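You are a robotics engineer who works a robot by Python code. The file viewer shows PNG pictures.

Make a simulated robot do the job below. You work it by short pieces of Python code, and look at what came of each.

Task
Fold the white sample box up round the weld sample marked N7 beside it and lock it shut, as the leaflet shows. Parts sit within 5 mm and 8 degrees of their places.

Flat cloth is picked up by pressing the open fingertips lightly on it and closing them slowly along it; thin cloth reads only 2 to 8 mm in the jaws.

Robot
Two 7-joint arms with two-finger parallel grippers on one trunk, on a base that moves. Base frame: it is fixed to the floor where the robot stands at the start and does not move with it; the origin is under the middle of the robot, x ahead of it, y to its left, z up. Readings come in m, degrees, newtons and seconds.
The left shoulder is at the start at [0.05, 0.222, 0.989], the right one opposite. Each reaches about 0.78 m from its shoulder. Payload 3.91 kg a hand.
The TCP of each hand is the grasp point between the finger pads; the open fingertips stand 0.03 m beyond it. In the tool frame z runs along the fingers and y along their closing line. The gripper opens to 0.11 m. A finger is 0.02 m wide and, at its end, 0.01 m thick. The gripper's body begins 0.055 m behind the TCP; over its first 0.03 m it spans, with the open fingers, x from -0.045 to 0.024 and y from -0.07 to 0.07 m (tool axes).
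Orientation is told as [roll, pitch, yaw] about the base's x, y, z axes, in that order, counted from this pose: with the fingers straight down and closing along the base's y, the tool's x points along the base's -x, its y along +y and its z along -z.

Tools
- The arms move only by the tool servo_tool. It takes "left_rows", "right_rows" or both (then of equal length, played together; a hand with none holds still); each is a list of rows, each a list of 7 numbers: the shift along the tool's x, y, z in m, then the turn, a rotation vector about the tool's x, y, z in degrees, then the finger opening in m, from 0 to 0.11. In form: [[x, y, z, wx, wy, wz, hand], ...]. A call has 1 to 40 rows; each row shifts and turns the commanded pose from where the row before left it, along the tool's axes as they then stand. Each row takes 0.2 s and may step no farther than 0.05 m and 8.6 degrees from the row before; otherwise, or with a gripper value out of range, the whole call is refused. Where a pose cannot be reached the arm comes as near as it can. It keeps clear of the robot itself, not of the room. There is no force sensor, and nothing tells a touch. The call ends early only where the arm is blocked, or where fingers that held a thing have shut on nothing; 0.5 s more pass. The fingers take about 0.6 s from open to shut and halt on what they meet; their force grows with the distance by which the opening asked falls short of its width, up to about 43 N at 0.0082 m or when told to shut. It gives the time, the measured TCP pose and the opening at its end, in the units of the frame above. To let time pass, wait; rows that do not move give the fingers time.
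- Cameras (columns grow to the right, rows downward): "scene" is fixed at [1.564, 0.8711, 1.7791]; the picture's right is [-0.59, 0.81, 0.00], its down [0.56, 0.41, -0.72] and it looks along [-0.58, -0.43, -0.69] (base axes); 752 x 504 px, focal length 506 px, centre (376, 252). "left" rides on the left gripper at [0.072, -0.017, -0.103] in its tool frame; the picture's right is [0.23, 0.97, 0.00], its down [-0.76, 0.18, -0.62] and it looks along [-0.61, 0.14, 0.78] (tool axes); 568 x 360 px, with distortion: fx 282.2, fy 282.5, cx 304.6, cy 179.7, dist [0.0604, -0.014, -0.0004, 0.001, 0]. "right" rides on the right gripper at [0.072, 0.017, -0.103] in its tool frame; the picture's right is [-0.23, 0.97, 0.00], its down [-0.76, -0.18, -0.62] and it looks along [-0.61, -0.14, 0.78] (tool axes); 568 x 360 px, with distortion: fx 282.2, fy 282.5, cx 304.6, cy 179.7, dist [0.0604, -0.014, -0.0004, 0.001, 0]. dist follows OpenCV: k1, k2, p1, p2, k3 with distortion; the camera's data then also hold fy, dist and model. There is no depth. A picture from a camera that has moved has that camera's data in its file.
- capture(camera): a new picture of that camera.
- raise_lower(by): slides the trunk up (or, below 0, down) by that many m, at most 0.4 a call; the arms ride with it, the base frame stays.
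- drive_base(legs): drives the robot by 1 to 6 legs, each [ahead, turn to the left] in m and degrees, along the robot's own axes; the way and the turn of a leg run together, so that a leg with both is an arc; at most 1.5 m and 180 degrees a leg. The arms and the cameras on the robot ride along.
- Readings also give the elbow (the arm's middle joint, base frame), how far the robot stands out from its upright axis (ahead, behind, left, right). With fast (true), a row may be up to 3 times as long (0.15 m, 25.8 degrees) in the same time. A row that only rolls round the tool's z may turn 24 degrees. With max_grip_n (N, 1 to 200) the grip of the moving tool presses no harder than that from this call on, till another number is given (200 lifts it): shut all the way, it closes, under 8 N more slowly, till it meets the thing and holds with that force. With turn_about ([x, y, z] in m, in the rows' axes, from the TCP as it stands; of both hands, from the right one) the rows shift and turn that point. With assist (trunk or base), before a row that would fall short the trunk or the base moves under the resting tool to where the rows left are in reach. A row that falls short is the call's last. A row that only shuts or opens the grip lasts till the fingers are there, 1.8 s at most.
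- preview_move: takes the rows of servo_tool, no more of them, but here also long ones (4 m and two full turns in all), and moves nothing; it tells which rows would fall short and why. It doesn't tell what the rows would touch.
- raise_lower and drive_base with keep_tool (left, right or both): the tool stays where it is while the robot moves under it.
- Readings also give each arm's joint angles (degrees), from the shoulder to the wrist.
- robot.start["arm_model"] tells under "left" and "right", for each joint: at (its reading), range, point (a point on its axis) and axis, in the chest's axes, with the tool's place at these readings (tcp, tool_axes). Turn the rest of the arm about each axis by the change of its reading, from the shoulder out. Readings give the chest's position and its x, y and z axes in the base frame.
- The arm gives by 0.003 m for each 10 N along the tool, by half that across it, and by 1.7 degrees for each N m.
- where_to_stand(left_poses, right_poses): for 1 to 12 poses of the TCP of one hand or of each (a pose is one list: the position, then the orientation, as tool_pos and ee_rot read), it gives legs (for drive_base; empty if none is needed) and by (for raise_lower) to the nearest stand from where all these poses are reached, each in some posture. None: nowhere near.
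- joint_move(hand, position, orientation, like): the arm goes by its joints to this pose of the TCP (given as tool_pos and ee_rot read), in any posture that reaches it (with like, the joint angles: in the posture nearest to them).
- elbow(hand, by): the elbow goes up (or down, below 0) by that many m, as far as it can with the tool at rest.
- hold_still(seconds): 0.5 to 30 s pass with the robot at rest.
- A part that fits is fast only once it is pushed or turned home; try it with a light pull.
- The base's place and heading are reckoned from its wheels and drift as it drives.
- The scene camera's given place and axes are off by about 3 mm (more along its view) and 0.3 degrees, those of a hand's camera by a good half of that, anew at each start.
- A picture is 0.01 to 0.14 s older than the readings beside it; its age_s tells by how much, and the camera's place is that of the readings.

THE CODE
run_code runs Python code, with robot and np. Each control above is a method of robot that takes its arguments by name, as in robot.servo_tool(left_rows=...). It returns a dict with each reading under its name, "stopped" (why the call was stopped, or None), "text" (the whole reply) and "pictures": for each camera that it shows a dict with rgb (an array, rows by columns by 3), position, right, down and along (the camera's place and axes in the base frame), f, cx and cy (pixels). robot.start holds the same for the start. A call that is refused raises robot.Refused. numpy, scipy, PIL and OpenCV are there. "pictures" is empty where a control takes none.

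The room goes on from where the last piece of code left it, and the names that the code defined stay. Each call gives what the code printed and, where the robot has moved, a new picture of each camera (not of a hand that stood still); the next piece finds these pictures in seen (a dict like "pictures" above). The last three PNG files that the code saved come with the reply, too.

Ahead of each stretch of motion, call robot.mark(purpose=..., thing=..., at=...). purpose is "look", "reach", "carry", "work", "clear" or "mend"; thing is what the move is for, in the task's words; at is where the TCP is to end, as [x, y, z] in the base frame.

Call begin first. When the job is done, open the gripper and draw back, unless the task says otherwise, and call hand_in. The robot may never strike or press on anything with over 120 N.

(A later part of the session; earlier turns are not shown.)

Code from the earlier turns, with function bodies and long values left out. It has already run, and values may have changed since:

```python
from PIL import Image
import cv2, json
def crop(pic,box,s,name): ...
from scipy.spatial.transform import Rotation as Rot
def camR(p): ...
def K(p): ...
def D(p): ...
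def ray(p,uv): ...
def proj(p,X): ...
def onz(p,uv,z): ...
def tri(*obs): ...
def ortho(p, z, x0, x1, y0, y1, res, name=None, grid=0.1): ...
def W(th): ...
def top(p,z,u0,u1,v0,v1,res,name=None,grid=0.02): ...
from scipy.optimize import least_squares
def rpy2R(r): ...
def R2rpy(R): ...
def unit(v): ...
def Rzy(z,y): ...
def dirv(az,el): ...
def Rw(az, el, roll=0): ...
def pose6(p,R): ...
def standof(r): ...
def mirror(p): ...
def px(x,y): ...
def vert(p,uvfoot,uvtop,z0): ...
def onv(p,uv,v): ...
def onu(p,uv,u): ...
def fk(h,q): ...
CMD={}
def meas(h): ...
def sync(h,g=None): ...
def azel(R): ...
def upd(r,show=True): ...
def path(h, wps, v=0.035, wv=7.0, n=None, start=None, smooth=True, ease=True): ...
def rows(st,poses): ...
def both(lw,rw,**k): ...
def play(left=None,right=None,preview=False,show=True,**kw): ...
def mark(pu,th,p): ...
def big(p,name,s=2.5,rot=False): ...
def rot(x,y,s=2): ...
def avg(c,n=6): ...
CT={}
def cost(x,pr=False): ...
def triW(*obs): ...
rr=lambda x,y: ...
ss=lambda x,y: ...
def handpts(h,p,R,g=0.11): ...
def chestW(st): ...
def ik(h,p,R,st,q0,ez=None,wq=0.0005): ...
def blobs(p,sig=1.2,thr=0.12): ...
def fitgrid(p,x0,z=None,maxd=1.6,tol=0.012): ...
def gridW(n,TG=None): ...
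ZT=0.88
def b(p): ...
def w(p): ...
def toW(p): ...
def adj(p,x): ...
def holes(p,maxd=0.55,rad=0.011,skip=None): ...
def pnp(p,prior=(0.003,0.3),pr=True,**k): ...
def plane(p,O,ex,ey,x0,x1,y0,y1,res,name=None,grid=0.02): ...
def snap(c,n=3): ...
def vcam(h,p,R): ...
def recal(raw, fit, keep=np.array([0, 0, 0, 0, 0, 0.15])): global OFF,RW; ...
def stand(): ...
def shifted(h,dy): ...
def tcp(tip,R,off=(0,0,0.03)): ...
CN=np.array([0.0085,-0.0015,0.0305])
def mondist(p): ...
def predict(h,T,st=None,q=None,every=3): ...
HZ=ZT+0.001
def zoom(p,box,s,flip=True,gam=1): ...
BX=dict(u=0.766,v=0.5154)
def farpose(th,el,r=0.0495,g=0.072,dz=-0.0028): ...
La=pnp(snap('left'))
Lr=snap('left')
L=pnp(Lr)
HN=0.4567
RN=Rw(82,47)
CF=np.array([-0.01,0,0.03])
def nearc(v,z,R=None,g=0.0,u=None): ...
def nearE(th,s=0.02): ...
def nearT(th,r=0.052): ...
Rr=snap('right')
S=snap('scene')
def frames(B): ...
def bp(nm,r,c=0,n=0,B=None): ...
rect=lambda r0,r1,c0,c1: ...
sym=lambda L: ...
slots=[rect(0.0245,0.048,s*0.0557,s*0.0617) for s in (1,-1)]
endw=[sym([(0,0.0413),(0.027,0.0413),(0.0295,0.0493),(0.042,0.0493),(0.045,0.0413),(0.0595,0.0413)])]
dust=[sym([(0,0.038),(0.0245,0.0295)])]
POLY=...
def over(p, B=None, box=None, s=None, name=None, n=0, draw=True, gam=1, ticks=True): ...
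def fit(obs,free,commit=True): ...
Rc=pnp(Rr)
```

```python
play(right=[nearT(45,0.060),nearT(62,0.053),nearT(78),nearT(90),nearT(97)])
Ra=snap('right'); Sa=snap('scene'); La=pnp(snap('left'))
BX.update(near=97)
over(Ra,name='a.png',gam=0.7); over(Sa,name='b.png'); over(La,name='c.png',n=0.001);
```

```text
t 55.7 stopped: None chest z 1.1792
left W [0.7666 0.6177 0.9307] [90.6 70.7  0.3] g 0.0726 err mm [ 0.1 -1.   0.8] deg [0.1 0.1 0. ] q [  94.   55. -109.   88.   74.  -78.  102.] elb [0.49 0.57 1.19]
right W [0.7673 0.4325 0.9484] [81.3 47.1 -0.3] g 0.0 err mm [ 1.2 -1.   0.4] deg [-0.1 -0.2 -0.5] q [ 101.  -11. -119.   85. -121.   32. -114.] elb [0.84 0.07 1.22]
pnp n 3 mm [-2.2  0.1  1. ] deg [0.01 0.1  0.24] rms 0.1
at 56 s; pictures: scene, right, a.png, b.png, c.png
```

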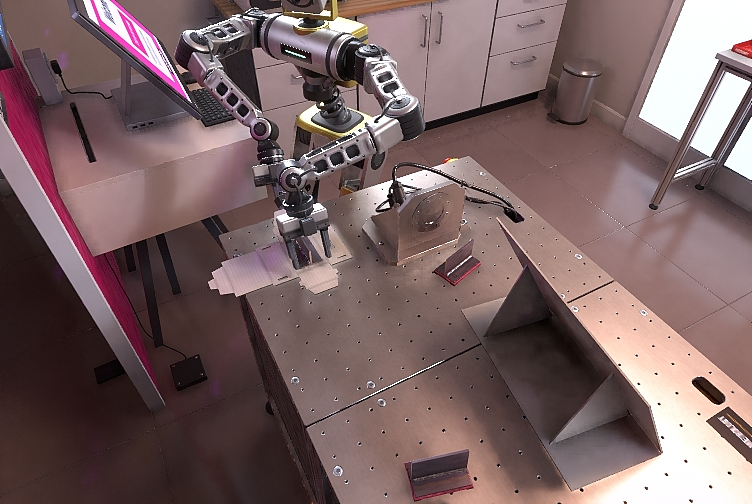

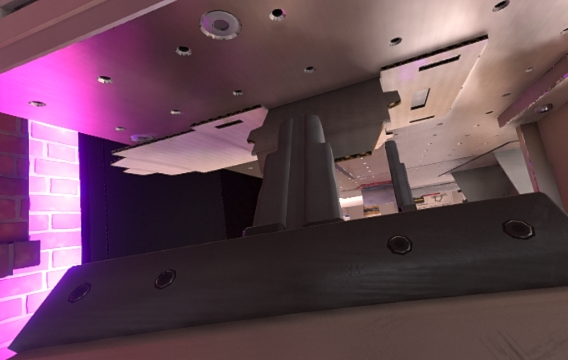

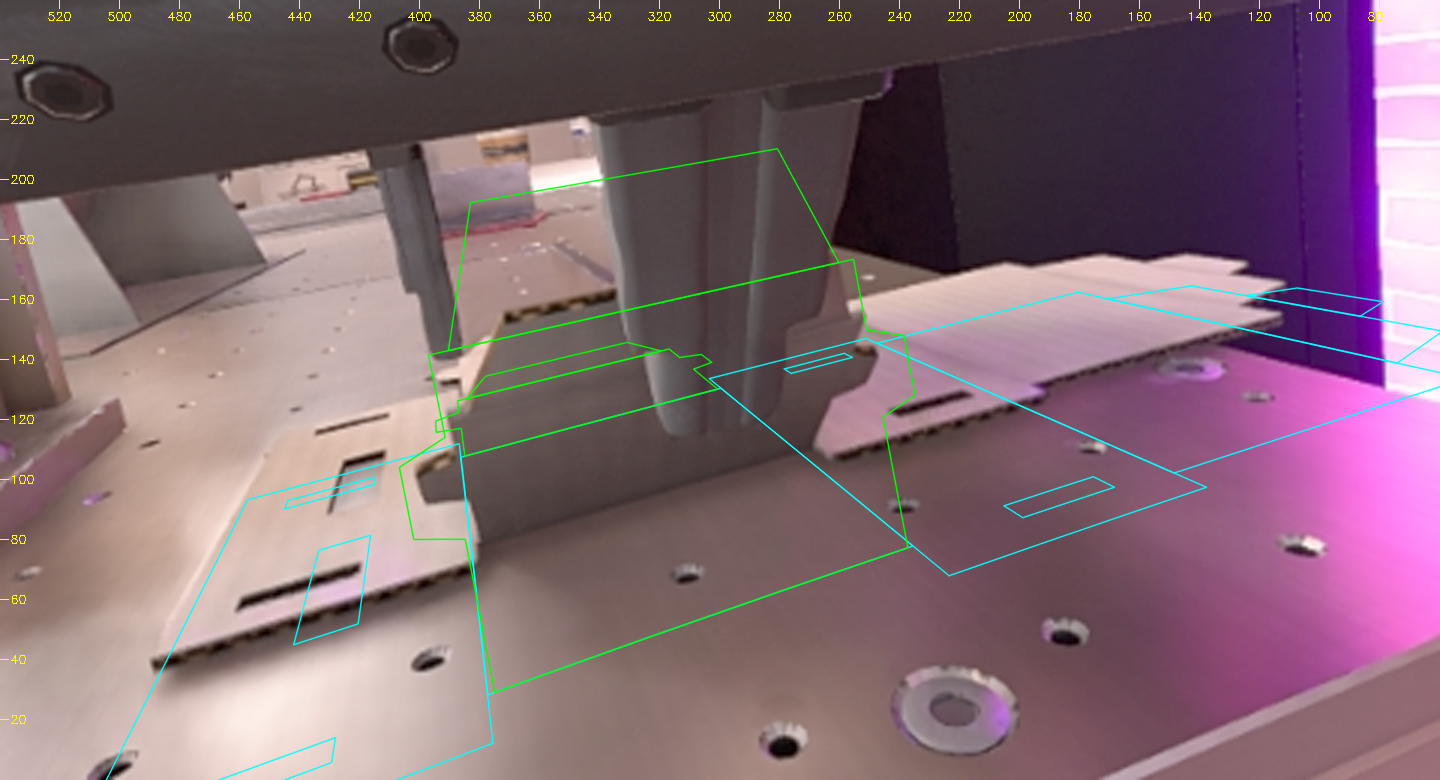

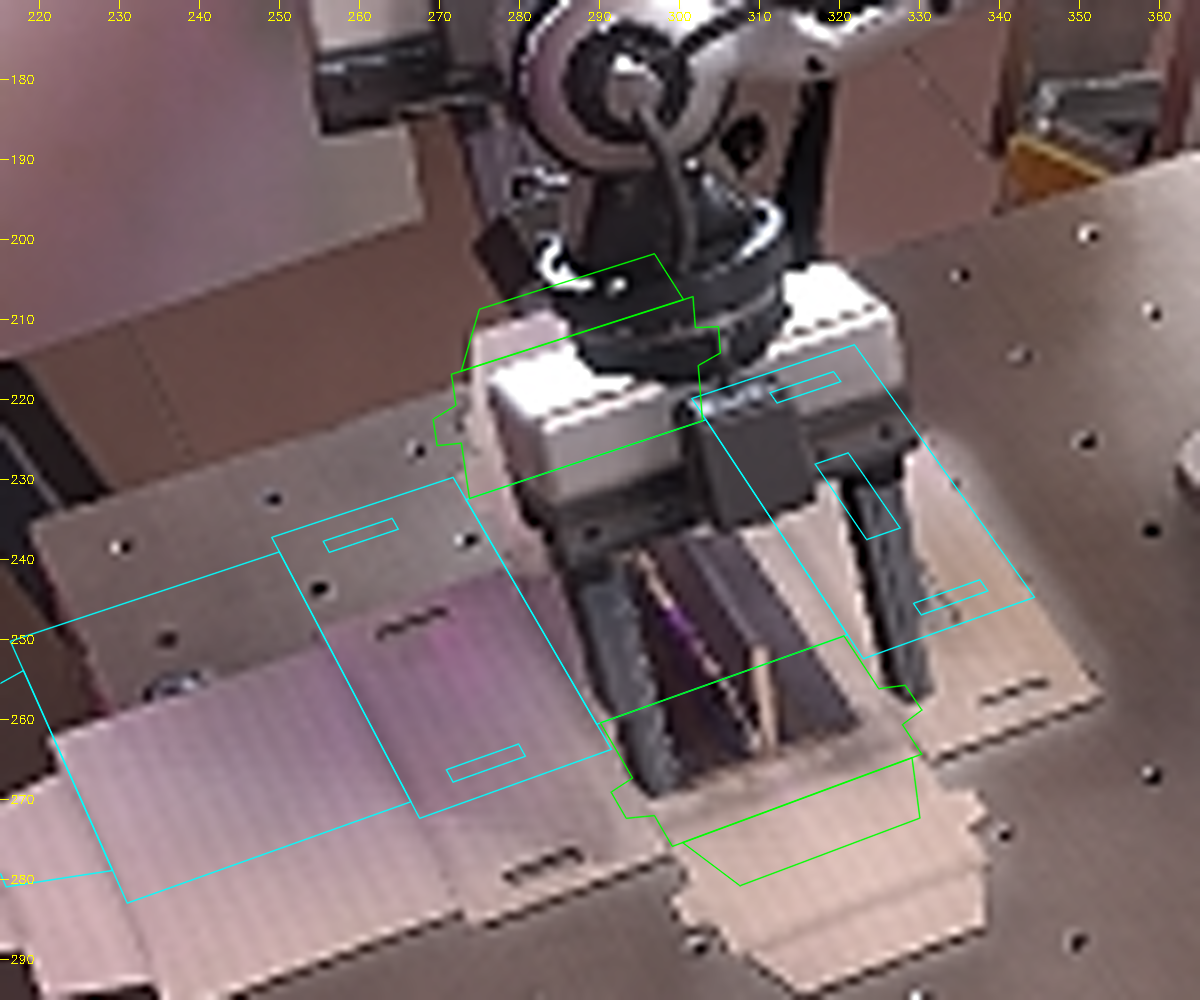

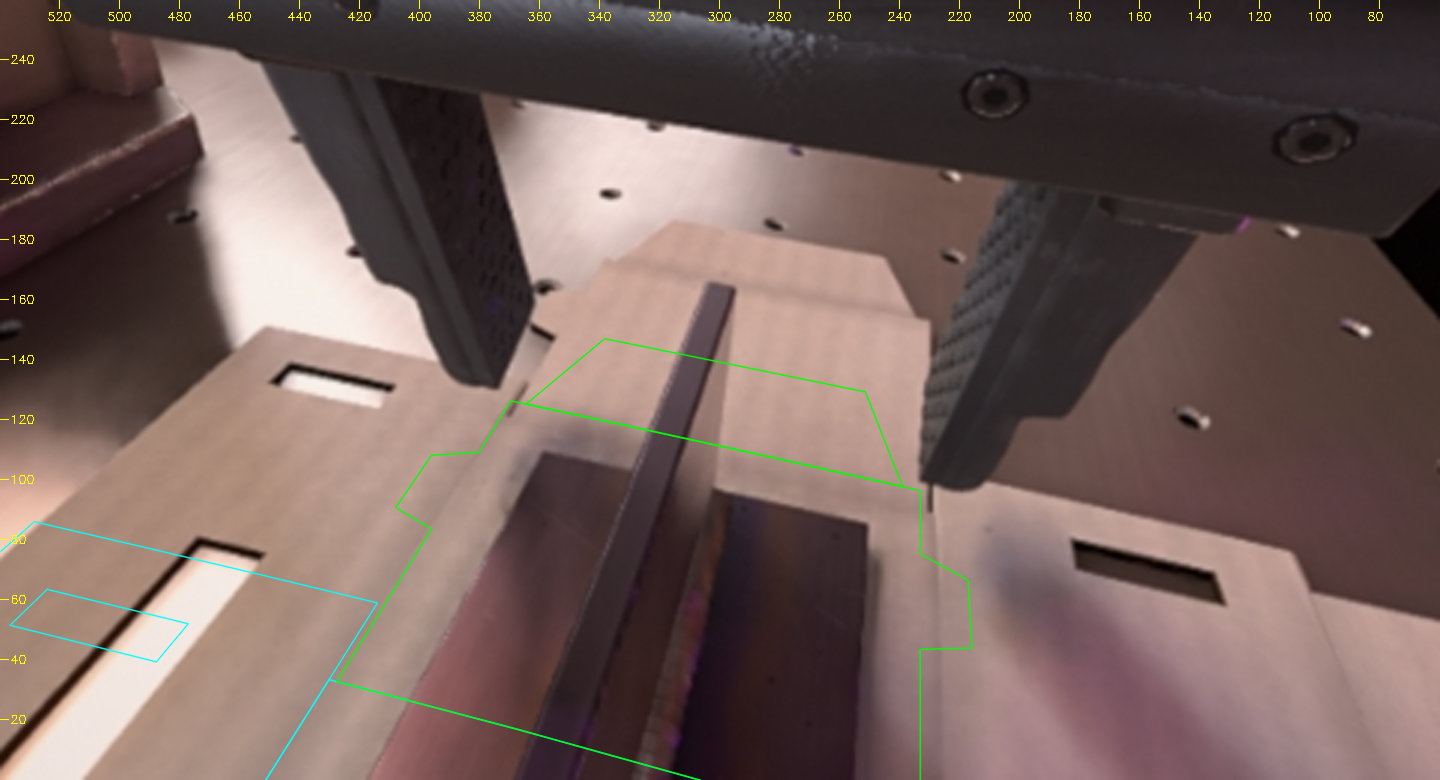

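```python
BX.update(near=36,nd=12,v=0.572)
fit([(La,('front',0.06,0.0714,0.001),(266,326)),(La,('back',0.0622,0.0714,0.001),(1293,552)),(Ra,('front',0.06,-0.0714,0),(153,664)),(Ra,('back',0.0622,-0.0714,0),(1045,391)),(Ra,('front',0,-0.0714,0),(474,569)),
 (Ra,('near',0.0595,-0.0413,0),(466,412)),(Ra,('near',0.042,-0.0493,0),(418,471)),(Ra,('nd',0.0245,-0.0295,0),(505,318)),(Sa,('front',0.06,0.0714,0),(1103,692)),(Sa,('back',0.0622,0.0714,0),(476,924))],['u','v','yaw','tu','z','near','nd'])
def boxpts(c,hs,st=0.006):
    ax=[np.linspace(-h_,h_,max(2,int(2*h_/st)+1)) for h_ in hs]; X=np.array(np.meshgrid(*ax)).reshape(3,-1).T
    return X[(np.abs(np.abs(X)-hs)<1e-9).any(1)]+c
from scipy.spatial import cKDTree
from functools import lru_cache
@lru_cache(None)
def handloc(h,g,fingers=True):
    L=[]
    if fingers:
        for s in (-1,1): L+=[boxpts((0,s*(g/2+0.005),0.02),(0.01,0.005,0.01),0.004),boxpts((0,s*(g/2+0.009),-0.0225),(0.01,0.009,0.0325),0.004)]
    L+=[boxpts((0,0,-0.065),(0.024,max(0.058,g/2+0.018),0.01)),boxpts((0,0,-0.095),(0.027,0.06,0.022)),boxpts((-0.035,0,-0.085),(0.01,0.019,0.026))]
    L+=[boxpts(0,(0.02,0.02,0.014))@CT[h][1]+CT[h][0]-CT[h][1][2]*0.012, np.linspace(CT[h][0]+[0,0,-0.025],[0.04,0,-0.14],6)]
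    a=np.linspace(0,6.28,36)
    for z in np.arange(-0.12,-0.235,-0.008): L.append(np.c_[0.044*np.cos(a),0.044*np.sin(a),0*a+z])
    return np.vstack(L)
def handpts(h,p,R,g,fingers=True): return handloc(h,round(float(g),3),fingers)@R.T+p
def gap(TL,TR):
    TL=TL or [CMD['left']];TR=TR or [CMD['right']];n=max(len(TL),len(TR))
    return np.array([round(cKDTree(handpts('left',*TL[min(i,len(TL)-1)])).query(handpts('right',*TR[min(i,len(TR)-1)]))[0].min()*1e3) for i in range(n)])
def pin(c,el,dz=-0.003,g=0.074,v=None):
    R=Rw(90+BX['yaw'],el); return [tcp((BX['u']+0.002,(v or BX['v'])+c,ZT+0.002+dz),R,CN),R,g]
for c in (0.02,0.035):
  for elL in (71,80):
    for elR,a in ((47,0),(40,0),(40,-0.015)):
        R=Rw(84,elR); print(c,elL,elR,a,gap([pin(c,elL)],[[tcp((BX['u']+a,BX['v']-0.052,ZT+0.047),R,CF),R,0]]))
```

```text
{'u': 0.7676, 'v': 0.5673, 'yaw': 0.2189, 'tu': -1.1623, 'z': 0.0023, 'near': 44.9711, 'nd': 3.3288} res [ 2.1 -0.5 -0.9 -0.3 -2.3  0.1  2.2 -1.8 -2.   1.9  4.6 -1.1 -0.6  0.4 -1.1  0.3 -0.4  0.7 -0.6  0.8]
0.02 71 47 0 [1]
0.02 71 40 0 [1]
0.02 71 40 -0.015 [2]
0.02 80 47 0 [1]
0.02 80 40 0 [5]
0.02 80 40 -0.015 [7]
0.035 71 47 0 [1]
0.035 71 40 0 [8]
0.035 71 40 -0.015 [11]
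0.035 80 47 0 [10]
0.035 80 40 0 [15]
0.035 80 40 -0.015 [17]
at 56 s; pictures: none, as the robot has not moved
```

```python
BX.update(u=0.767,v=0.5705,yaw=0.2,tu=0,z=0)
p0=pin(0.036,80,dz=-0.0025)
mark('mend','sample box, floor',p0[0])
play(left=path('left',[(p0[0]+[0,0,0.006],p0[1],0.074)],v=0.02)+[p0])
dv=np.array([0.012,0.455-0.5705,0])
R=Rw(84,40); pr=tcp((0.779-0.012,0.455-0.059+0.004,ZT+0.047),R,CF)
TL=path('left',[(p0[0]+dv,)],n=8); TR=path('right',[(pr,R)],n=8)
print(gap(TL,TR)); predict('right',TR,every=4); predict('left',TL,every=7)
La=pnp(snap('left')); over(La,name='c.png',n=0.001);
```

```text
t 56.9 stopped: None chest z 1.1785
left W [0.7679 0.6091 0.9136] [90.3 79.5 -0. ] g 0.0726 err mm [ 0.4 -0.5  2.6] deg [0.5 0.  0.1] q [  91.   55. -107.   84.   82.  -75.   96.] elb [0.49 0.57 1.18]
right W [0.7659 0.4326 0.9486] [81.2 47.  -0.3] g 0.0 err mm [-0.2 -0.9  0.6] deg [-0.  -0.2 -0.6] q [ 101.  -11. -119.   85. -121.   32. -113.] elb [0.84 0.07 1.22]
[59 53 47 40 34 28 22 19]
0 [0.766 0.429 0.947] [ 100.  -10. -119.   86. -123.   31. -113.] 0.0 elb [0.84 0.06 1.22] clear 0.178
4 [0.765 0.393 0.942] [  96.   -1. -116.   97. -141.   35. -104.] 0.0 elb [0.87 0.02 1.2 ] clear 0.128
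7 [0.764 0.371 0.939] [  93.    4. -115.  103. -149.   37. -102.] 0.0 elb [ 0.88 -0.    1.18] clear 0.099
0 [0.768 0.6   0.911] [  91.   54. -107.   84.   82.  -75.   97.] 0.0 elb [0.49 0.57 1.18] clear 0.087
7 [0.779 0.494 0.911] [  91.   49. -107.   98.   79.  -79.  117.] 0.0 elb [0.52 0.56 1.18] clear 0.095
pnp n 4 mm [-0.8 -0.2  2.1] deg [-0.04  0.03  0.32] rms 0.26
at 57 s; pictures: scene, left, c.png
```

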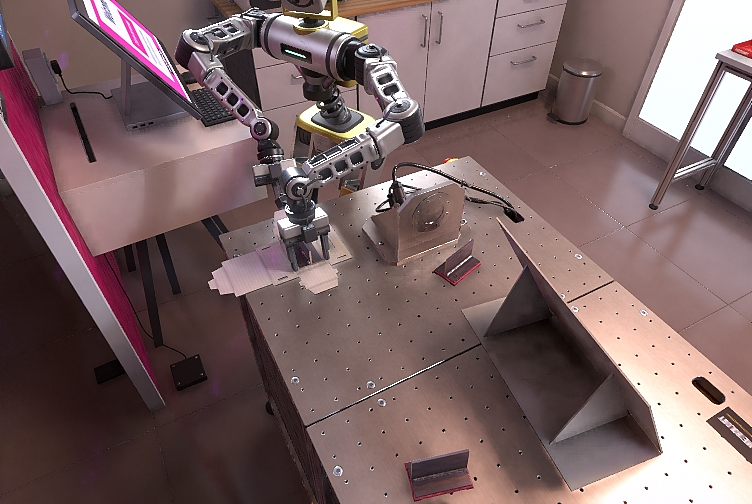

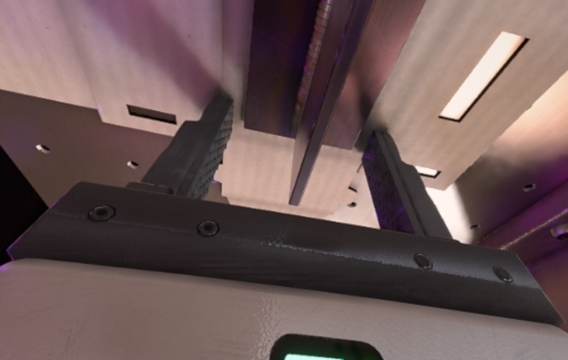

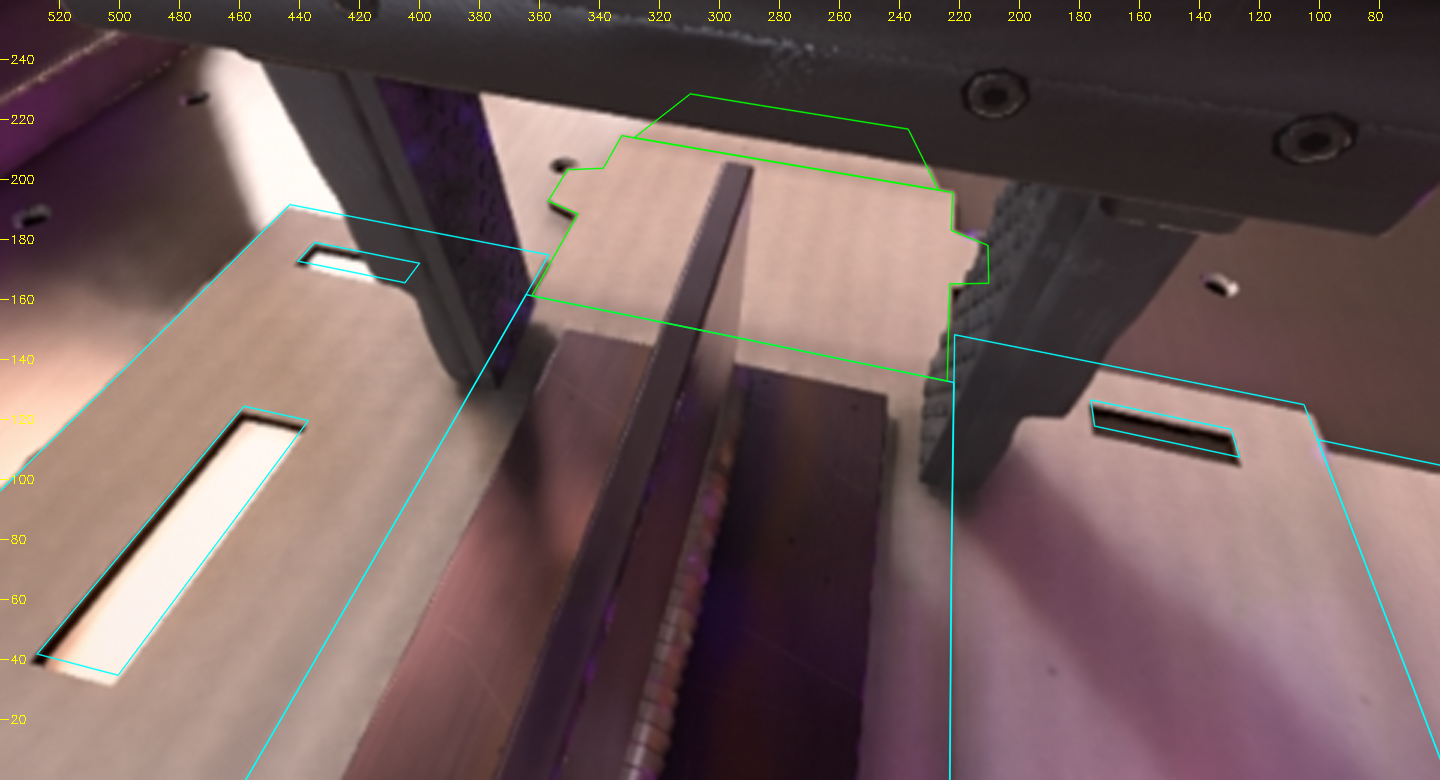

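```python
R=Rw(84,42); pr=tcp((0.779-0.012,0.455-0.059+0.004,ZT+0.047),R,CF)
TL=path('left',[(p0[0]+dv-[0,0,0.001],)],n=8); TR=path('right',[(pr,R)],n=8); print(gap(TL,TR))
mark('work','sample box, near end wall',pr)
play(left=TL,right=TR)
BX.update(u=0.779,v=0.456,near=95,nd=0)
def look(l=True,r=True,s=True,n=0):
    global La,Ra,Sa
    if r: Ra=pnp(snap('right')); over(Ra,name='a.png',gam=0.7,n=n)
    if s: Sa=snap('scene'); over(Sa,name='b.png',box=(190,150,350,280),n=n)
    if l: La=pnp(snap('left')); over(La,name='c.png',n=n,gam=0.85)
look()
```

```text
[59 52 46 40 33 27 21 18]
t 59.0 stopped: None chest z 1.1781
left W [0.7798 0.4947 0.9134] [90.5 79.6  0. ] g 0.0726 err mm [0.3 0.6 3.4] deg [0.4 0.  0.3] q [  91.   49. -106.   99.   79.  -79.  118.] elb [0.52 0.56 1.18]
right W [0.7647 0.3717 0.9386] [83.4 41.9  0.1] g 0.0 err mm [ 0.8  0.6 -1. ] deg [ 0.1  0.1 -0.6] q [  95.    3. -116.  103. -145.   37. -102.] elb [0.88 0.01 1.19]
pnp n 4 mm [ 0.1  6.1 -1.1] deg [-0.02 -0.01  0.02] rms 0.29
too few holes
at 59 s; pictures: scene, right, left, a.png, b.png, c.png
```

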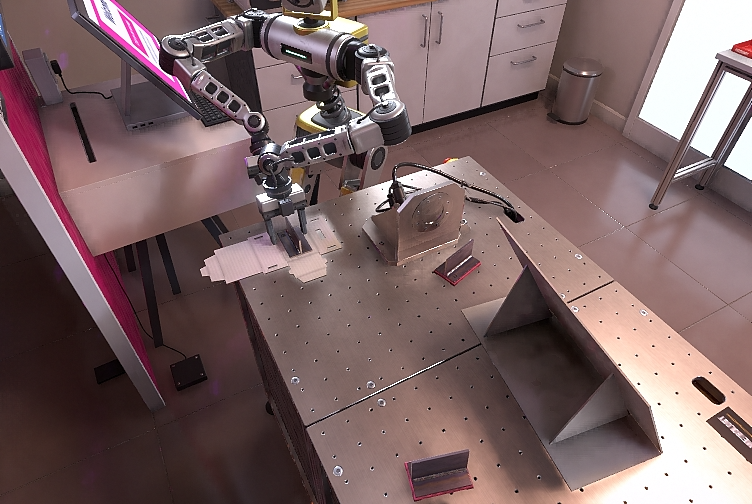

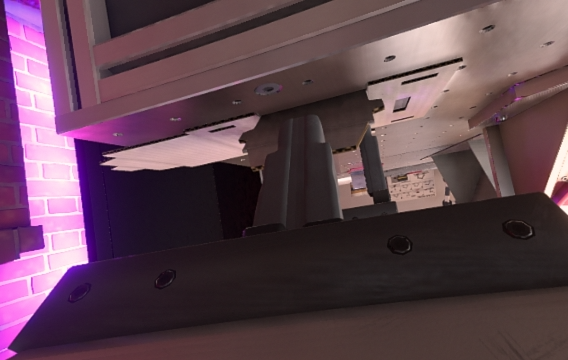

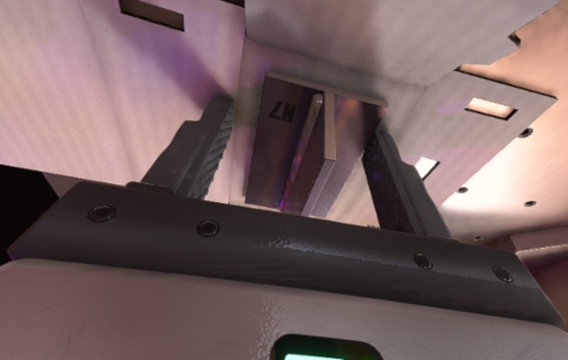

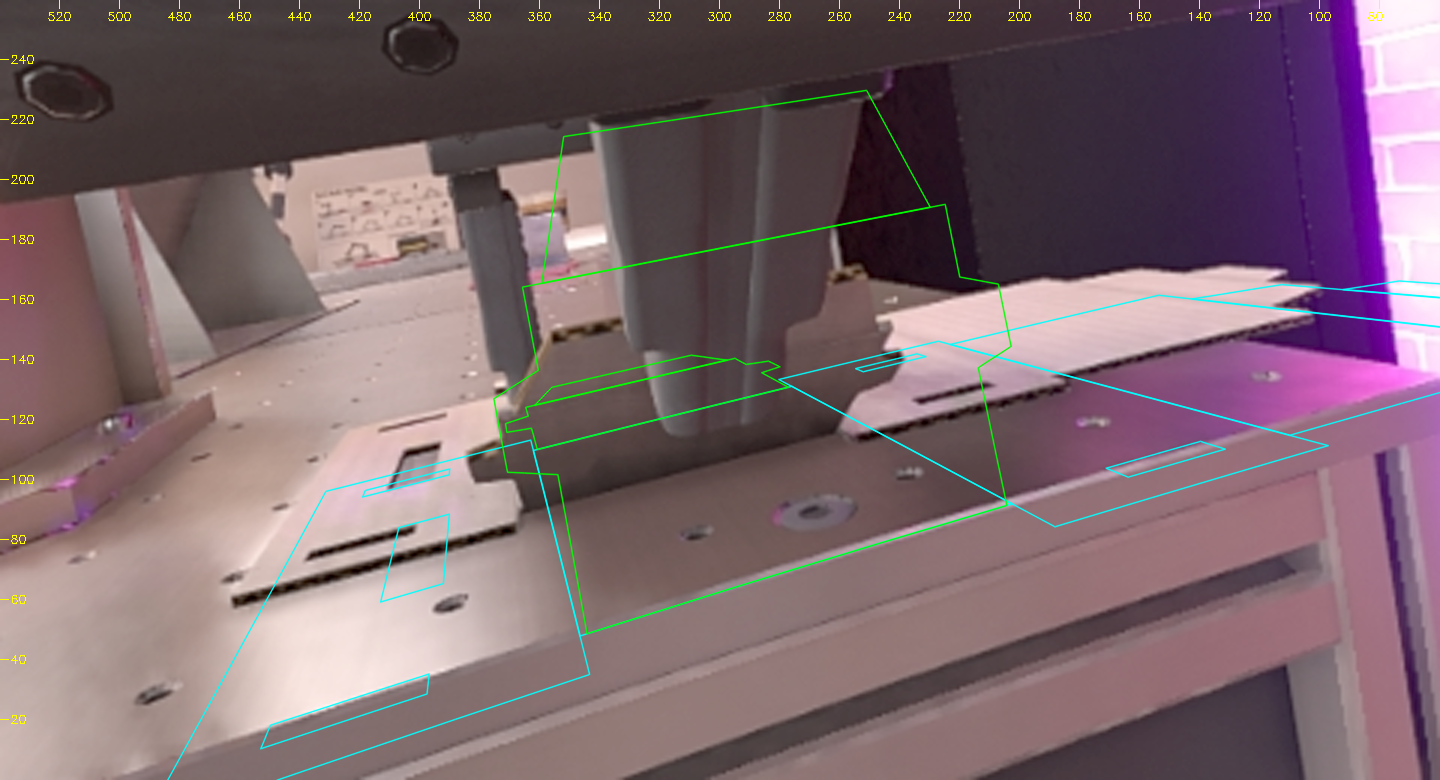

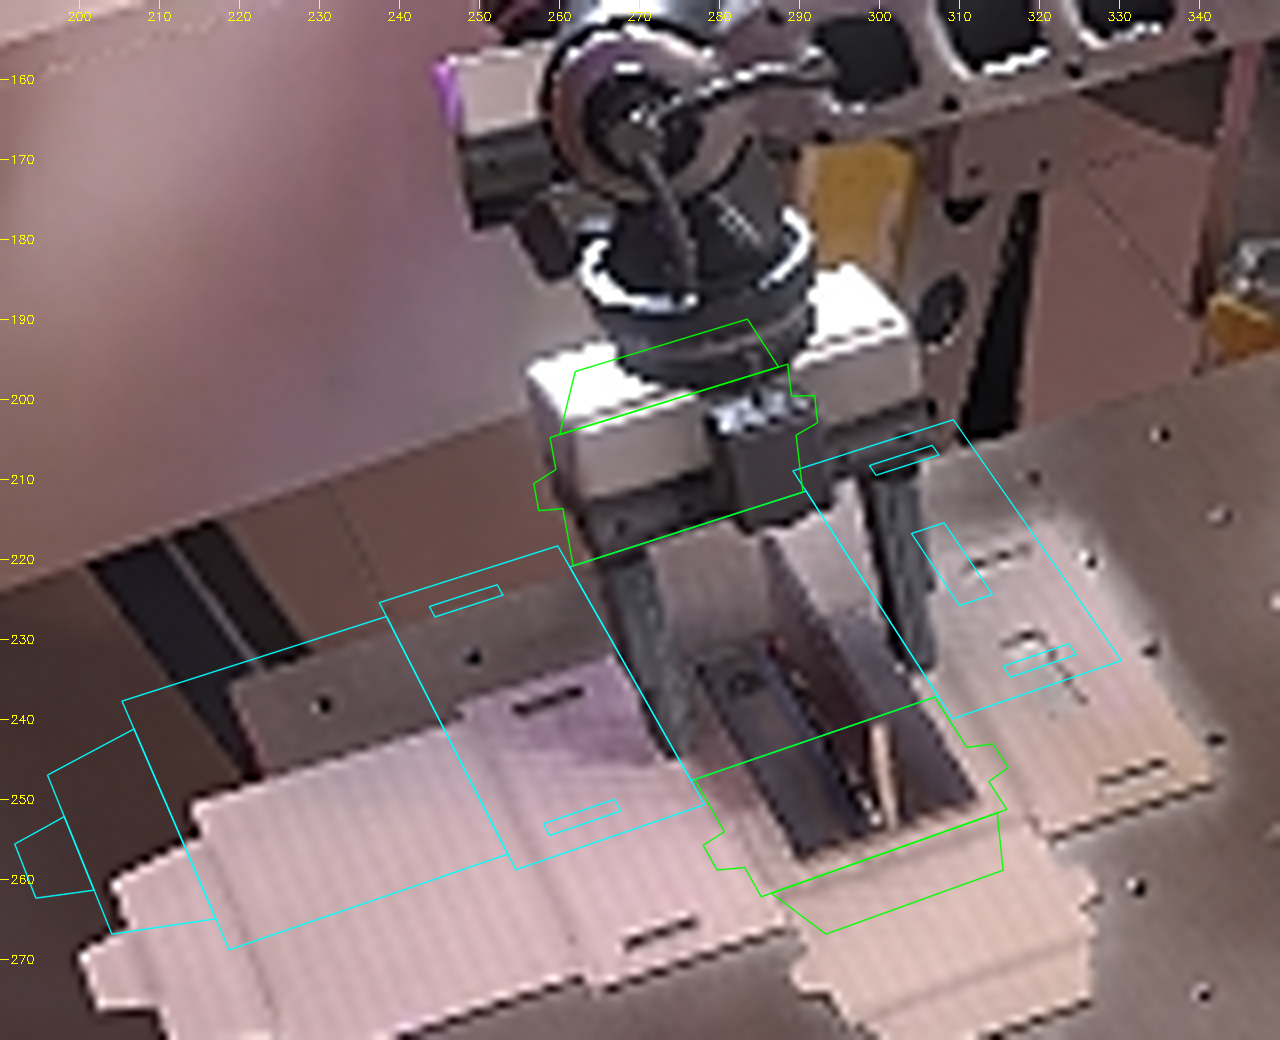

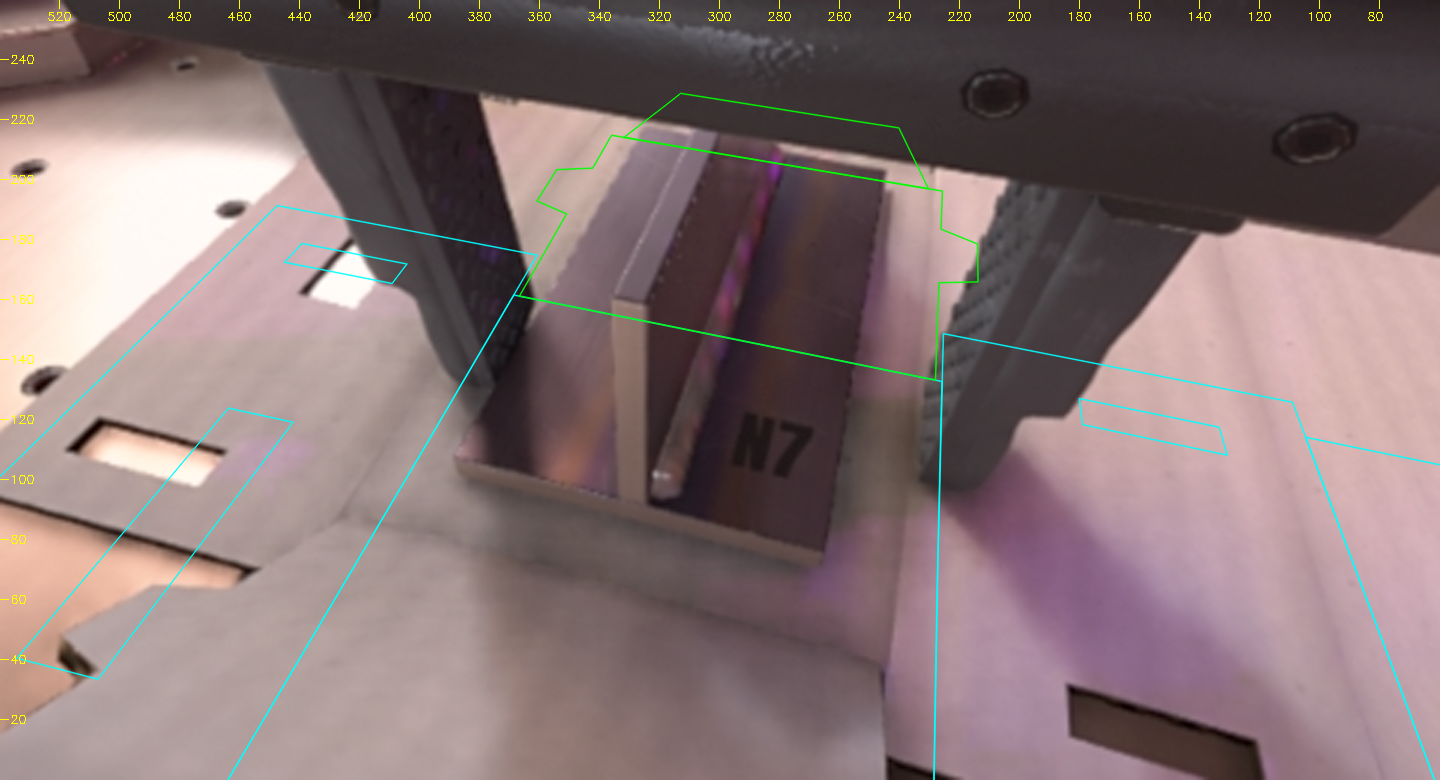

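```python
BX.update(v=0.528,u=0.775,near=35,nd=0)
Ra0=snap('right'); over(Ra0)
fit([(Sa,('front',0.06,0.0714,0),(1216,783)),(Sa,('back',0.0622,0.0714,0),(598,990)),(Sa,('lid',0.0885,-0.0635,0),(192,805)),(Sa,('tong',0.0168,-0.0135,0),(79,958)),(Sa,('back',0,-0.0714,0),(612,658))],['u','v','yaw'])
def camfit(p,obs,prior=(0.004,0.3)):
    pw=np.r_[[1/prior[0]]*3,[1/prior[1]]*3]*0.4
    X=np.array([bp(*pt) if isinstance(pt[0],str) else pt for pt,xy in obs]); uv=np.array([p['inv'](*xy) for pt,xy in obs])
    r=least_squares(lambda x:np.r_[(proj(adj(p,x),X)-uv).ravel(),x*pw],np.zeros(6),x_scale=[1e-3]*3+[.1]*3); print('cam mm',np.round(r.x[:3]*1e3,1),np.round(r.x[3:],2),np.round(r.fun[:-6],1)); return adj(p,r.x)
Rc=camfit(Ra0,[((0.665,0.425,ZT),(155,694)),((0.715,0.425,ZT),(450,603)),((0.765,0.425,ZT),(697,533)),((0.815,0.425,ZT),(909,473)),((0.865,0.425,ZT),(1093,422)),((0.915,0.425,ZT),(1267,377))])
Rc=camfit(Ra0,[(('front',0.06,-0.0714,0),(232,601)),(('front',0,-0.0714,0),(517,526)),(('back',0.0622,-0.0714,0),(1069,385)),(('lid',0.0885,-0.0635,0),(1312,318))])
fit([(Rc,('nd',0.0245,-0.0295,0),(551,336)),(Rc,('nd',0.0245,0.0295,0),(866,271)),(Rc,('near',0.0595,-0.0413,0),(511,417)),(Rc,('near',0.042,-0.0493,0),(470,455))],['near','nd'])
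print(bp('nd',0.0245), Rc['position']-Ra0['position'], meas('right')[0]+meas('right')[1]@CF)
over(Rc,name='a.png',gam=0.7); over(La,name='c.png',n=0.001);
```

```text
{'u': 0.7748, 'v': 0.5189, 'yaw': -0.3952} res [-0.4 -0.9 -0.9  0.4 -0.8  0.8 -0.4  0.5  2.6 -1. ]
cam mm [ 0.5  5.4 -1.4] [ 0.02 -0.02  0.06] [ 0.   0.2 -0.2 -0.4  0.2  0.1  0.4 -0.  -0.9  0.   0.5  0.1]
cam mm [ 5.4  0.9 -2. ] [-0.03 -0.18  0.95] [ 0.6 -0.3 -1.   0.5  0.1 -0.2  0.3  0.1]
{'near': 34.6315, 'nd': 6.2394} res [-1.   0.6 -2.3  0.7  3.8 -0.1  0.8 -1. ]
[0.7739 0.3924 0.9308] [ 0.0054  0.0009 -0.002 ] [0.7681 0.4006 0.926 ]
at 59 s; pictures: a.png, c.png
```

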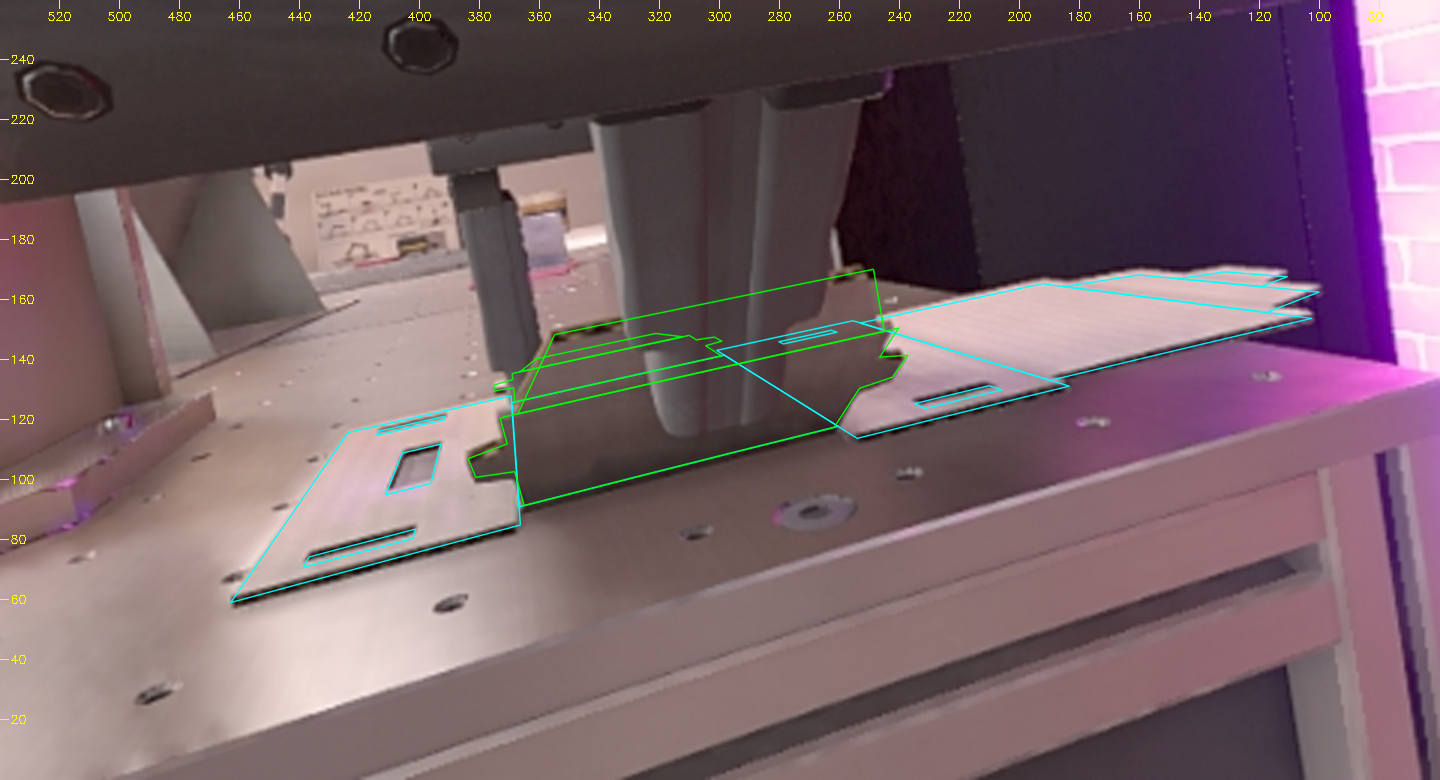

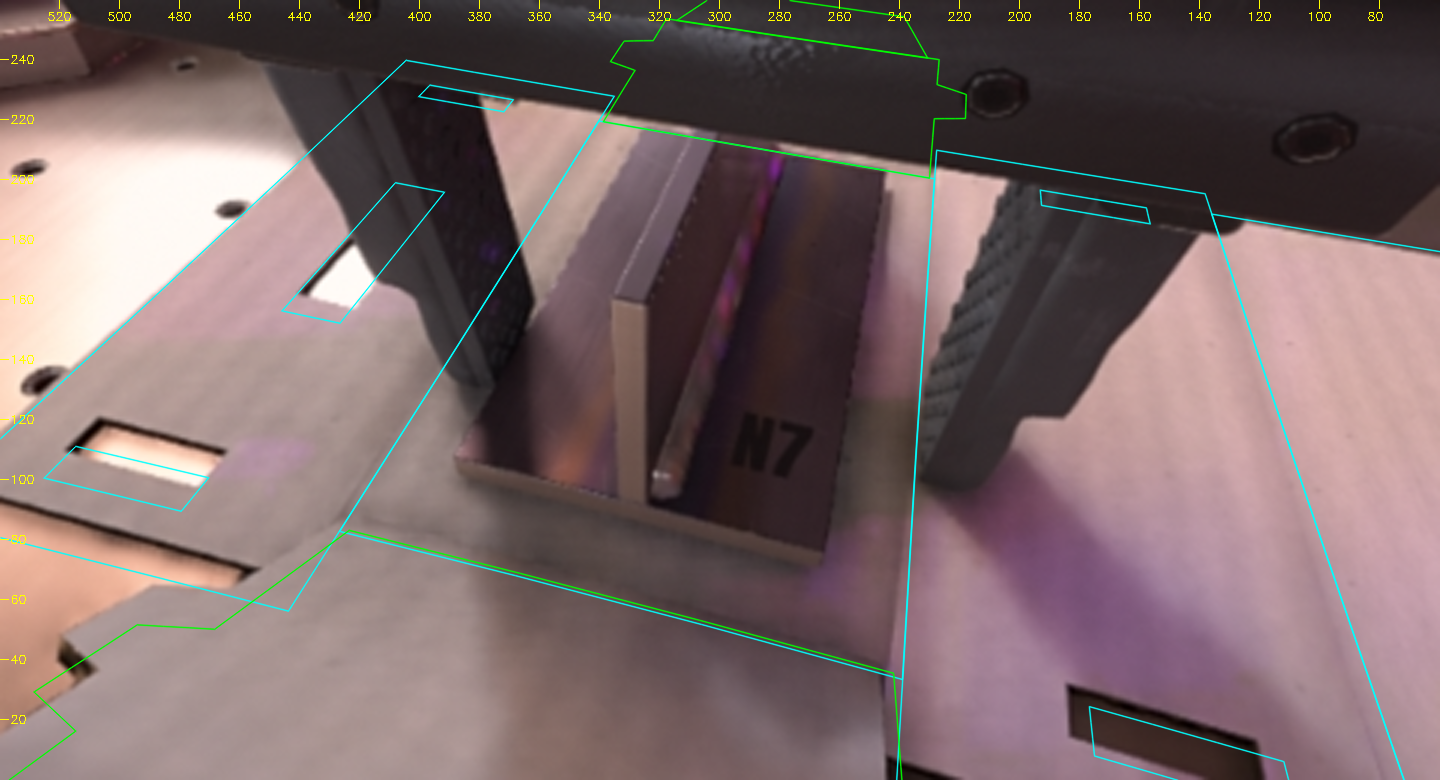

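```python
for nm,s,u1,u2 in [('+y near',1,(494,495),(305,537)),('-y near',-1,(584,474),(748,439)),('-y far',-1,(560,413),(714,381))]:
    print(nm,tri((shifted('right',s*0.01),rot(*u1)),(shifted('right',s*0.055),rot(*u2))))
Rc=adj(Ra0,np.array([0.0005,0.0054,-0.0014,0,0,0.06])); Lc=adj(La,np.array([-0.0015,-0.0005,0.0015,0.05,0,0.2]))
fit([(Sa,('front',0.06,0.0714,0),(1216,783)),(Sa,('back',0.0622,0.0714,0),(598,990)),(Sa,('lid',0.0885,-0.0635,0),(192,805)),(Rc,('front',0.06,-0.0714,0),(232,601)),(Rc,('front',0,-0.0714,0),(517,526)),(Rc,('back',0.0622,-0.0714,0),(1069,385)),
 (Lc,('front',0.048,-0.0557,0.001),(100,419)),(Lc,('back',0.0245,-0.0557,0.001),(1068,685)),(Lc,('back',0.048,-0.0557,0.001),(1256,740))],['u','v','yaw'])
p0=pin(0.036,80,dz=-0.004); c0=CMD['left'][0]
mark('mend','sample box, floor',p0[0])
play(left=path('left',[(c0+[-0.001,0.003,0.011],),(p0[0]+[0,-0.003,0.011],p0[1]),p0],v=0.024),show=False)
ROFF=np.array([0.0,0.004,-0.001])
RN=Rw(84,42)
def rpose(x,R=None,g=0.0,off=CF): R=RN if R is None else R; return [tcp(np.array(x)-ROFF,R,off),R,g]
def nearT(th,r=0.048): return rpose(bp('near',r,-0.012,-0.001,dict(BX,near=th)))
TR=[nearT(42,0.068),nearT(54,0.058),nearT(68,0.05),nearT(82),nearT(93),nearT(98)]; print(gap(None,TR))
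mark('work','sample box, near end wall',TR[-1][0])
play(right=TR); BX.update(near=98,nd=0); look()
```

```text
+y near (array([0.0103, 0.0012, 0.0278]), [array([-0. , -0.2]), array([0. , 0.2])])
-y near (array([ 0.0097, -0.0022,  0.0274]), [array([0.1, 0.4]), array([-0.1, -0.3])])
-y far (array([-0.0087, -0.0007,  0.0259]), [array([0.2, 0.6]), array([-0.1, -0.6])])
{'u': 0.7727, 'v': 0.5229, 'yaw': -1.4345} res [ 0.9  0.4 -0.3  0.9  0.6  0.5  2.6 -2.1  0.9 -0.9  1.4 -0.9 -1.2  0.4 -1.3  0.3 -1.5 -0.1]
[73 58 43 32 25 22]
t 61.8 stopped: None chest z 1.179
left W [0.7745 0.5612 0.9154] [88.5 79.9  0. ] g 0.0724 err mm [ 1.2 -0.9  5.9] deg [ 0.1 -0.  -0.1] q [  91.   53. -106.   90.   81.  -76.  103.] elb [0.5  0.57 1.17]
right W [0.7566 0.4363 0.943 ] [83.3 42.  -0.3] g 0.0 err mm [ 0.2 -0.8  0.7] deg [-0.  -0.2 -0.5] q [  95.   -9. -117.   87. -135.   32. -107.] elb [0.84 0.06 1.2 ]
pnp n 4 mm [2.2 0.2 0.4] deg [ 0.   -0.06  0.24] rms 0.33
pnp n 2 mm [-1.4  0.4  1.1] deg [ 0.04 -0.08  0.17] rms 0.02
at 62 s; pictures: scene, right, left, a.png, b.png, c.png
```

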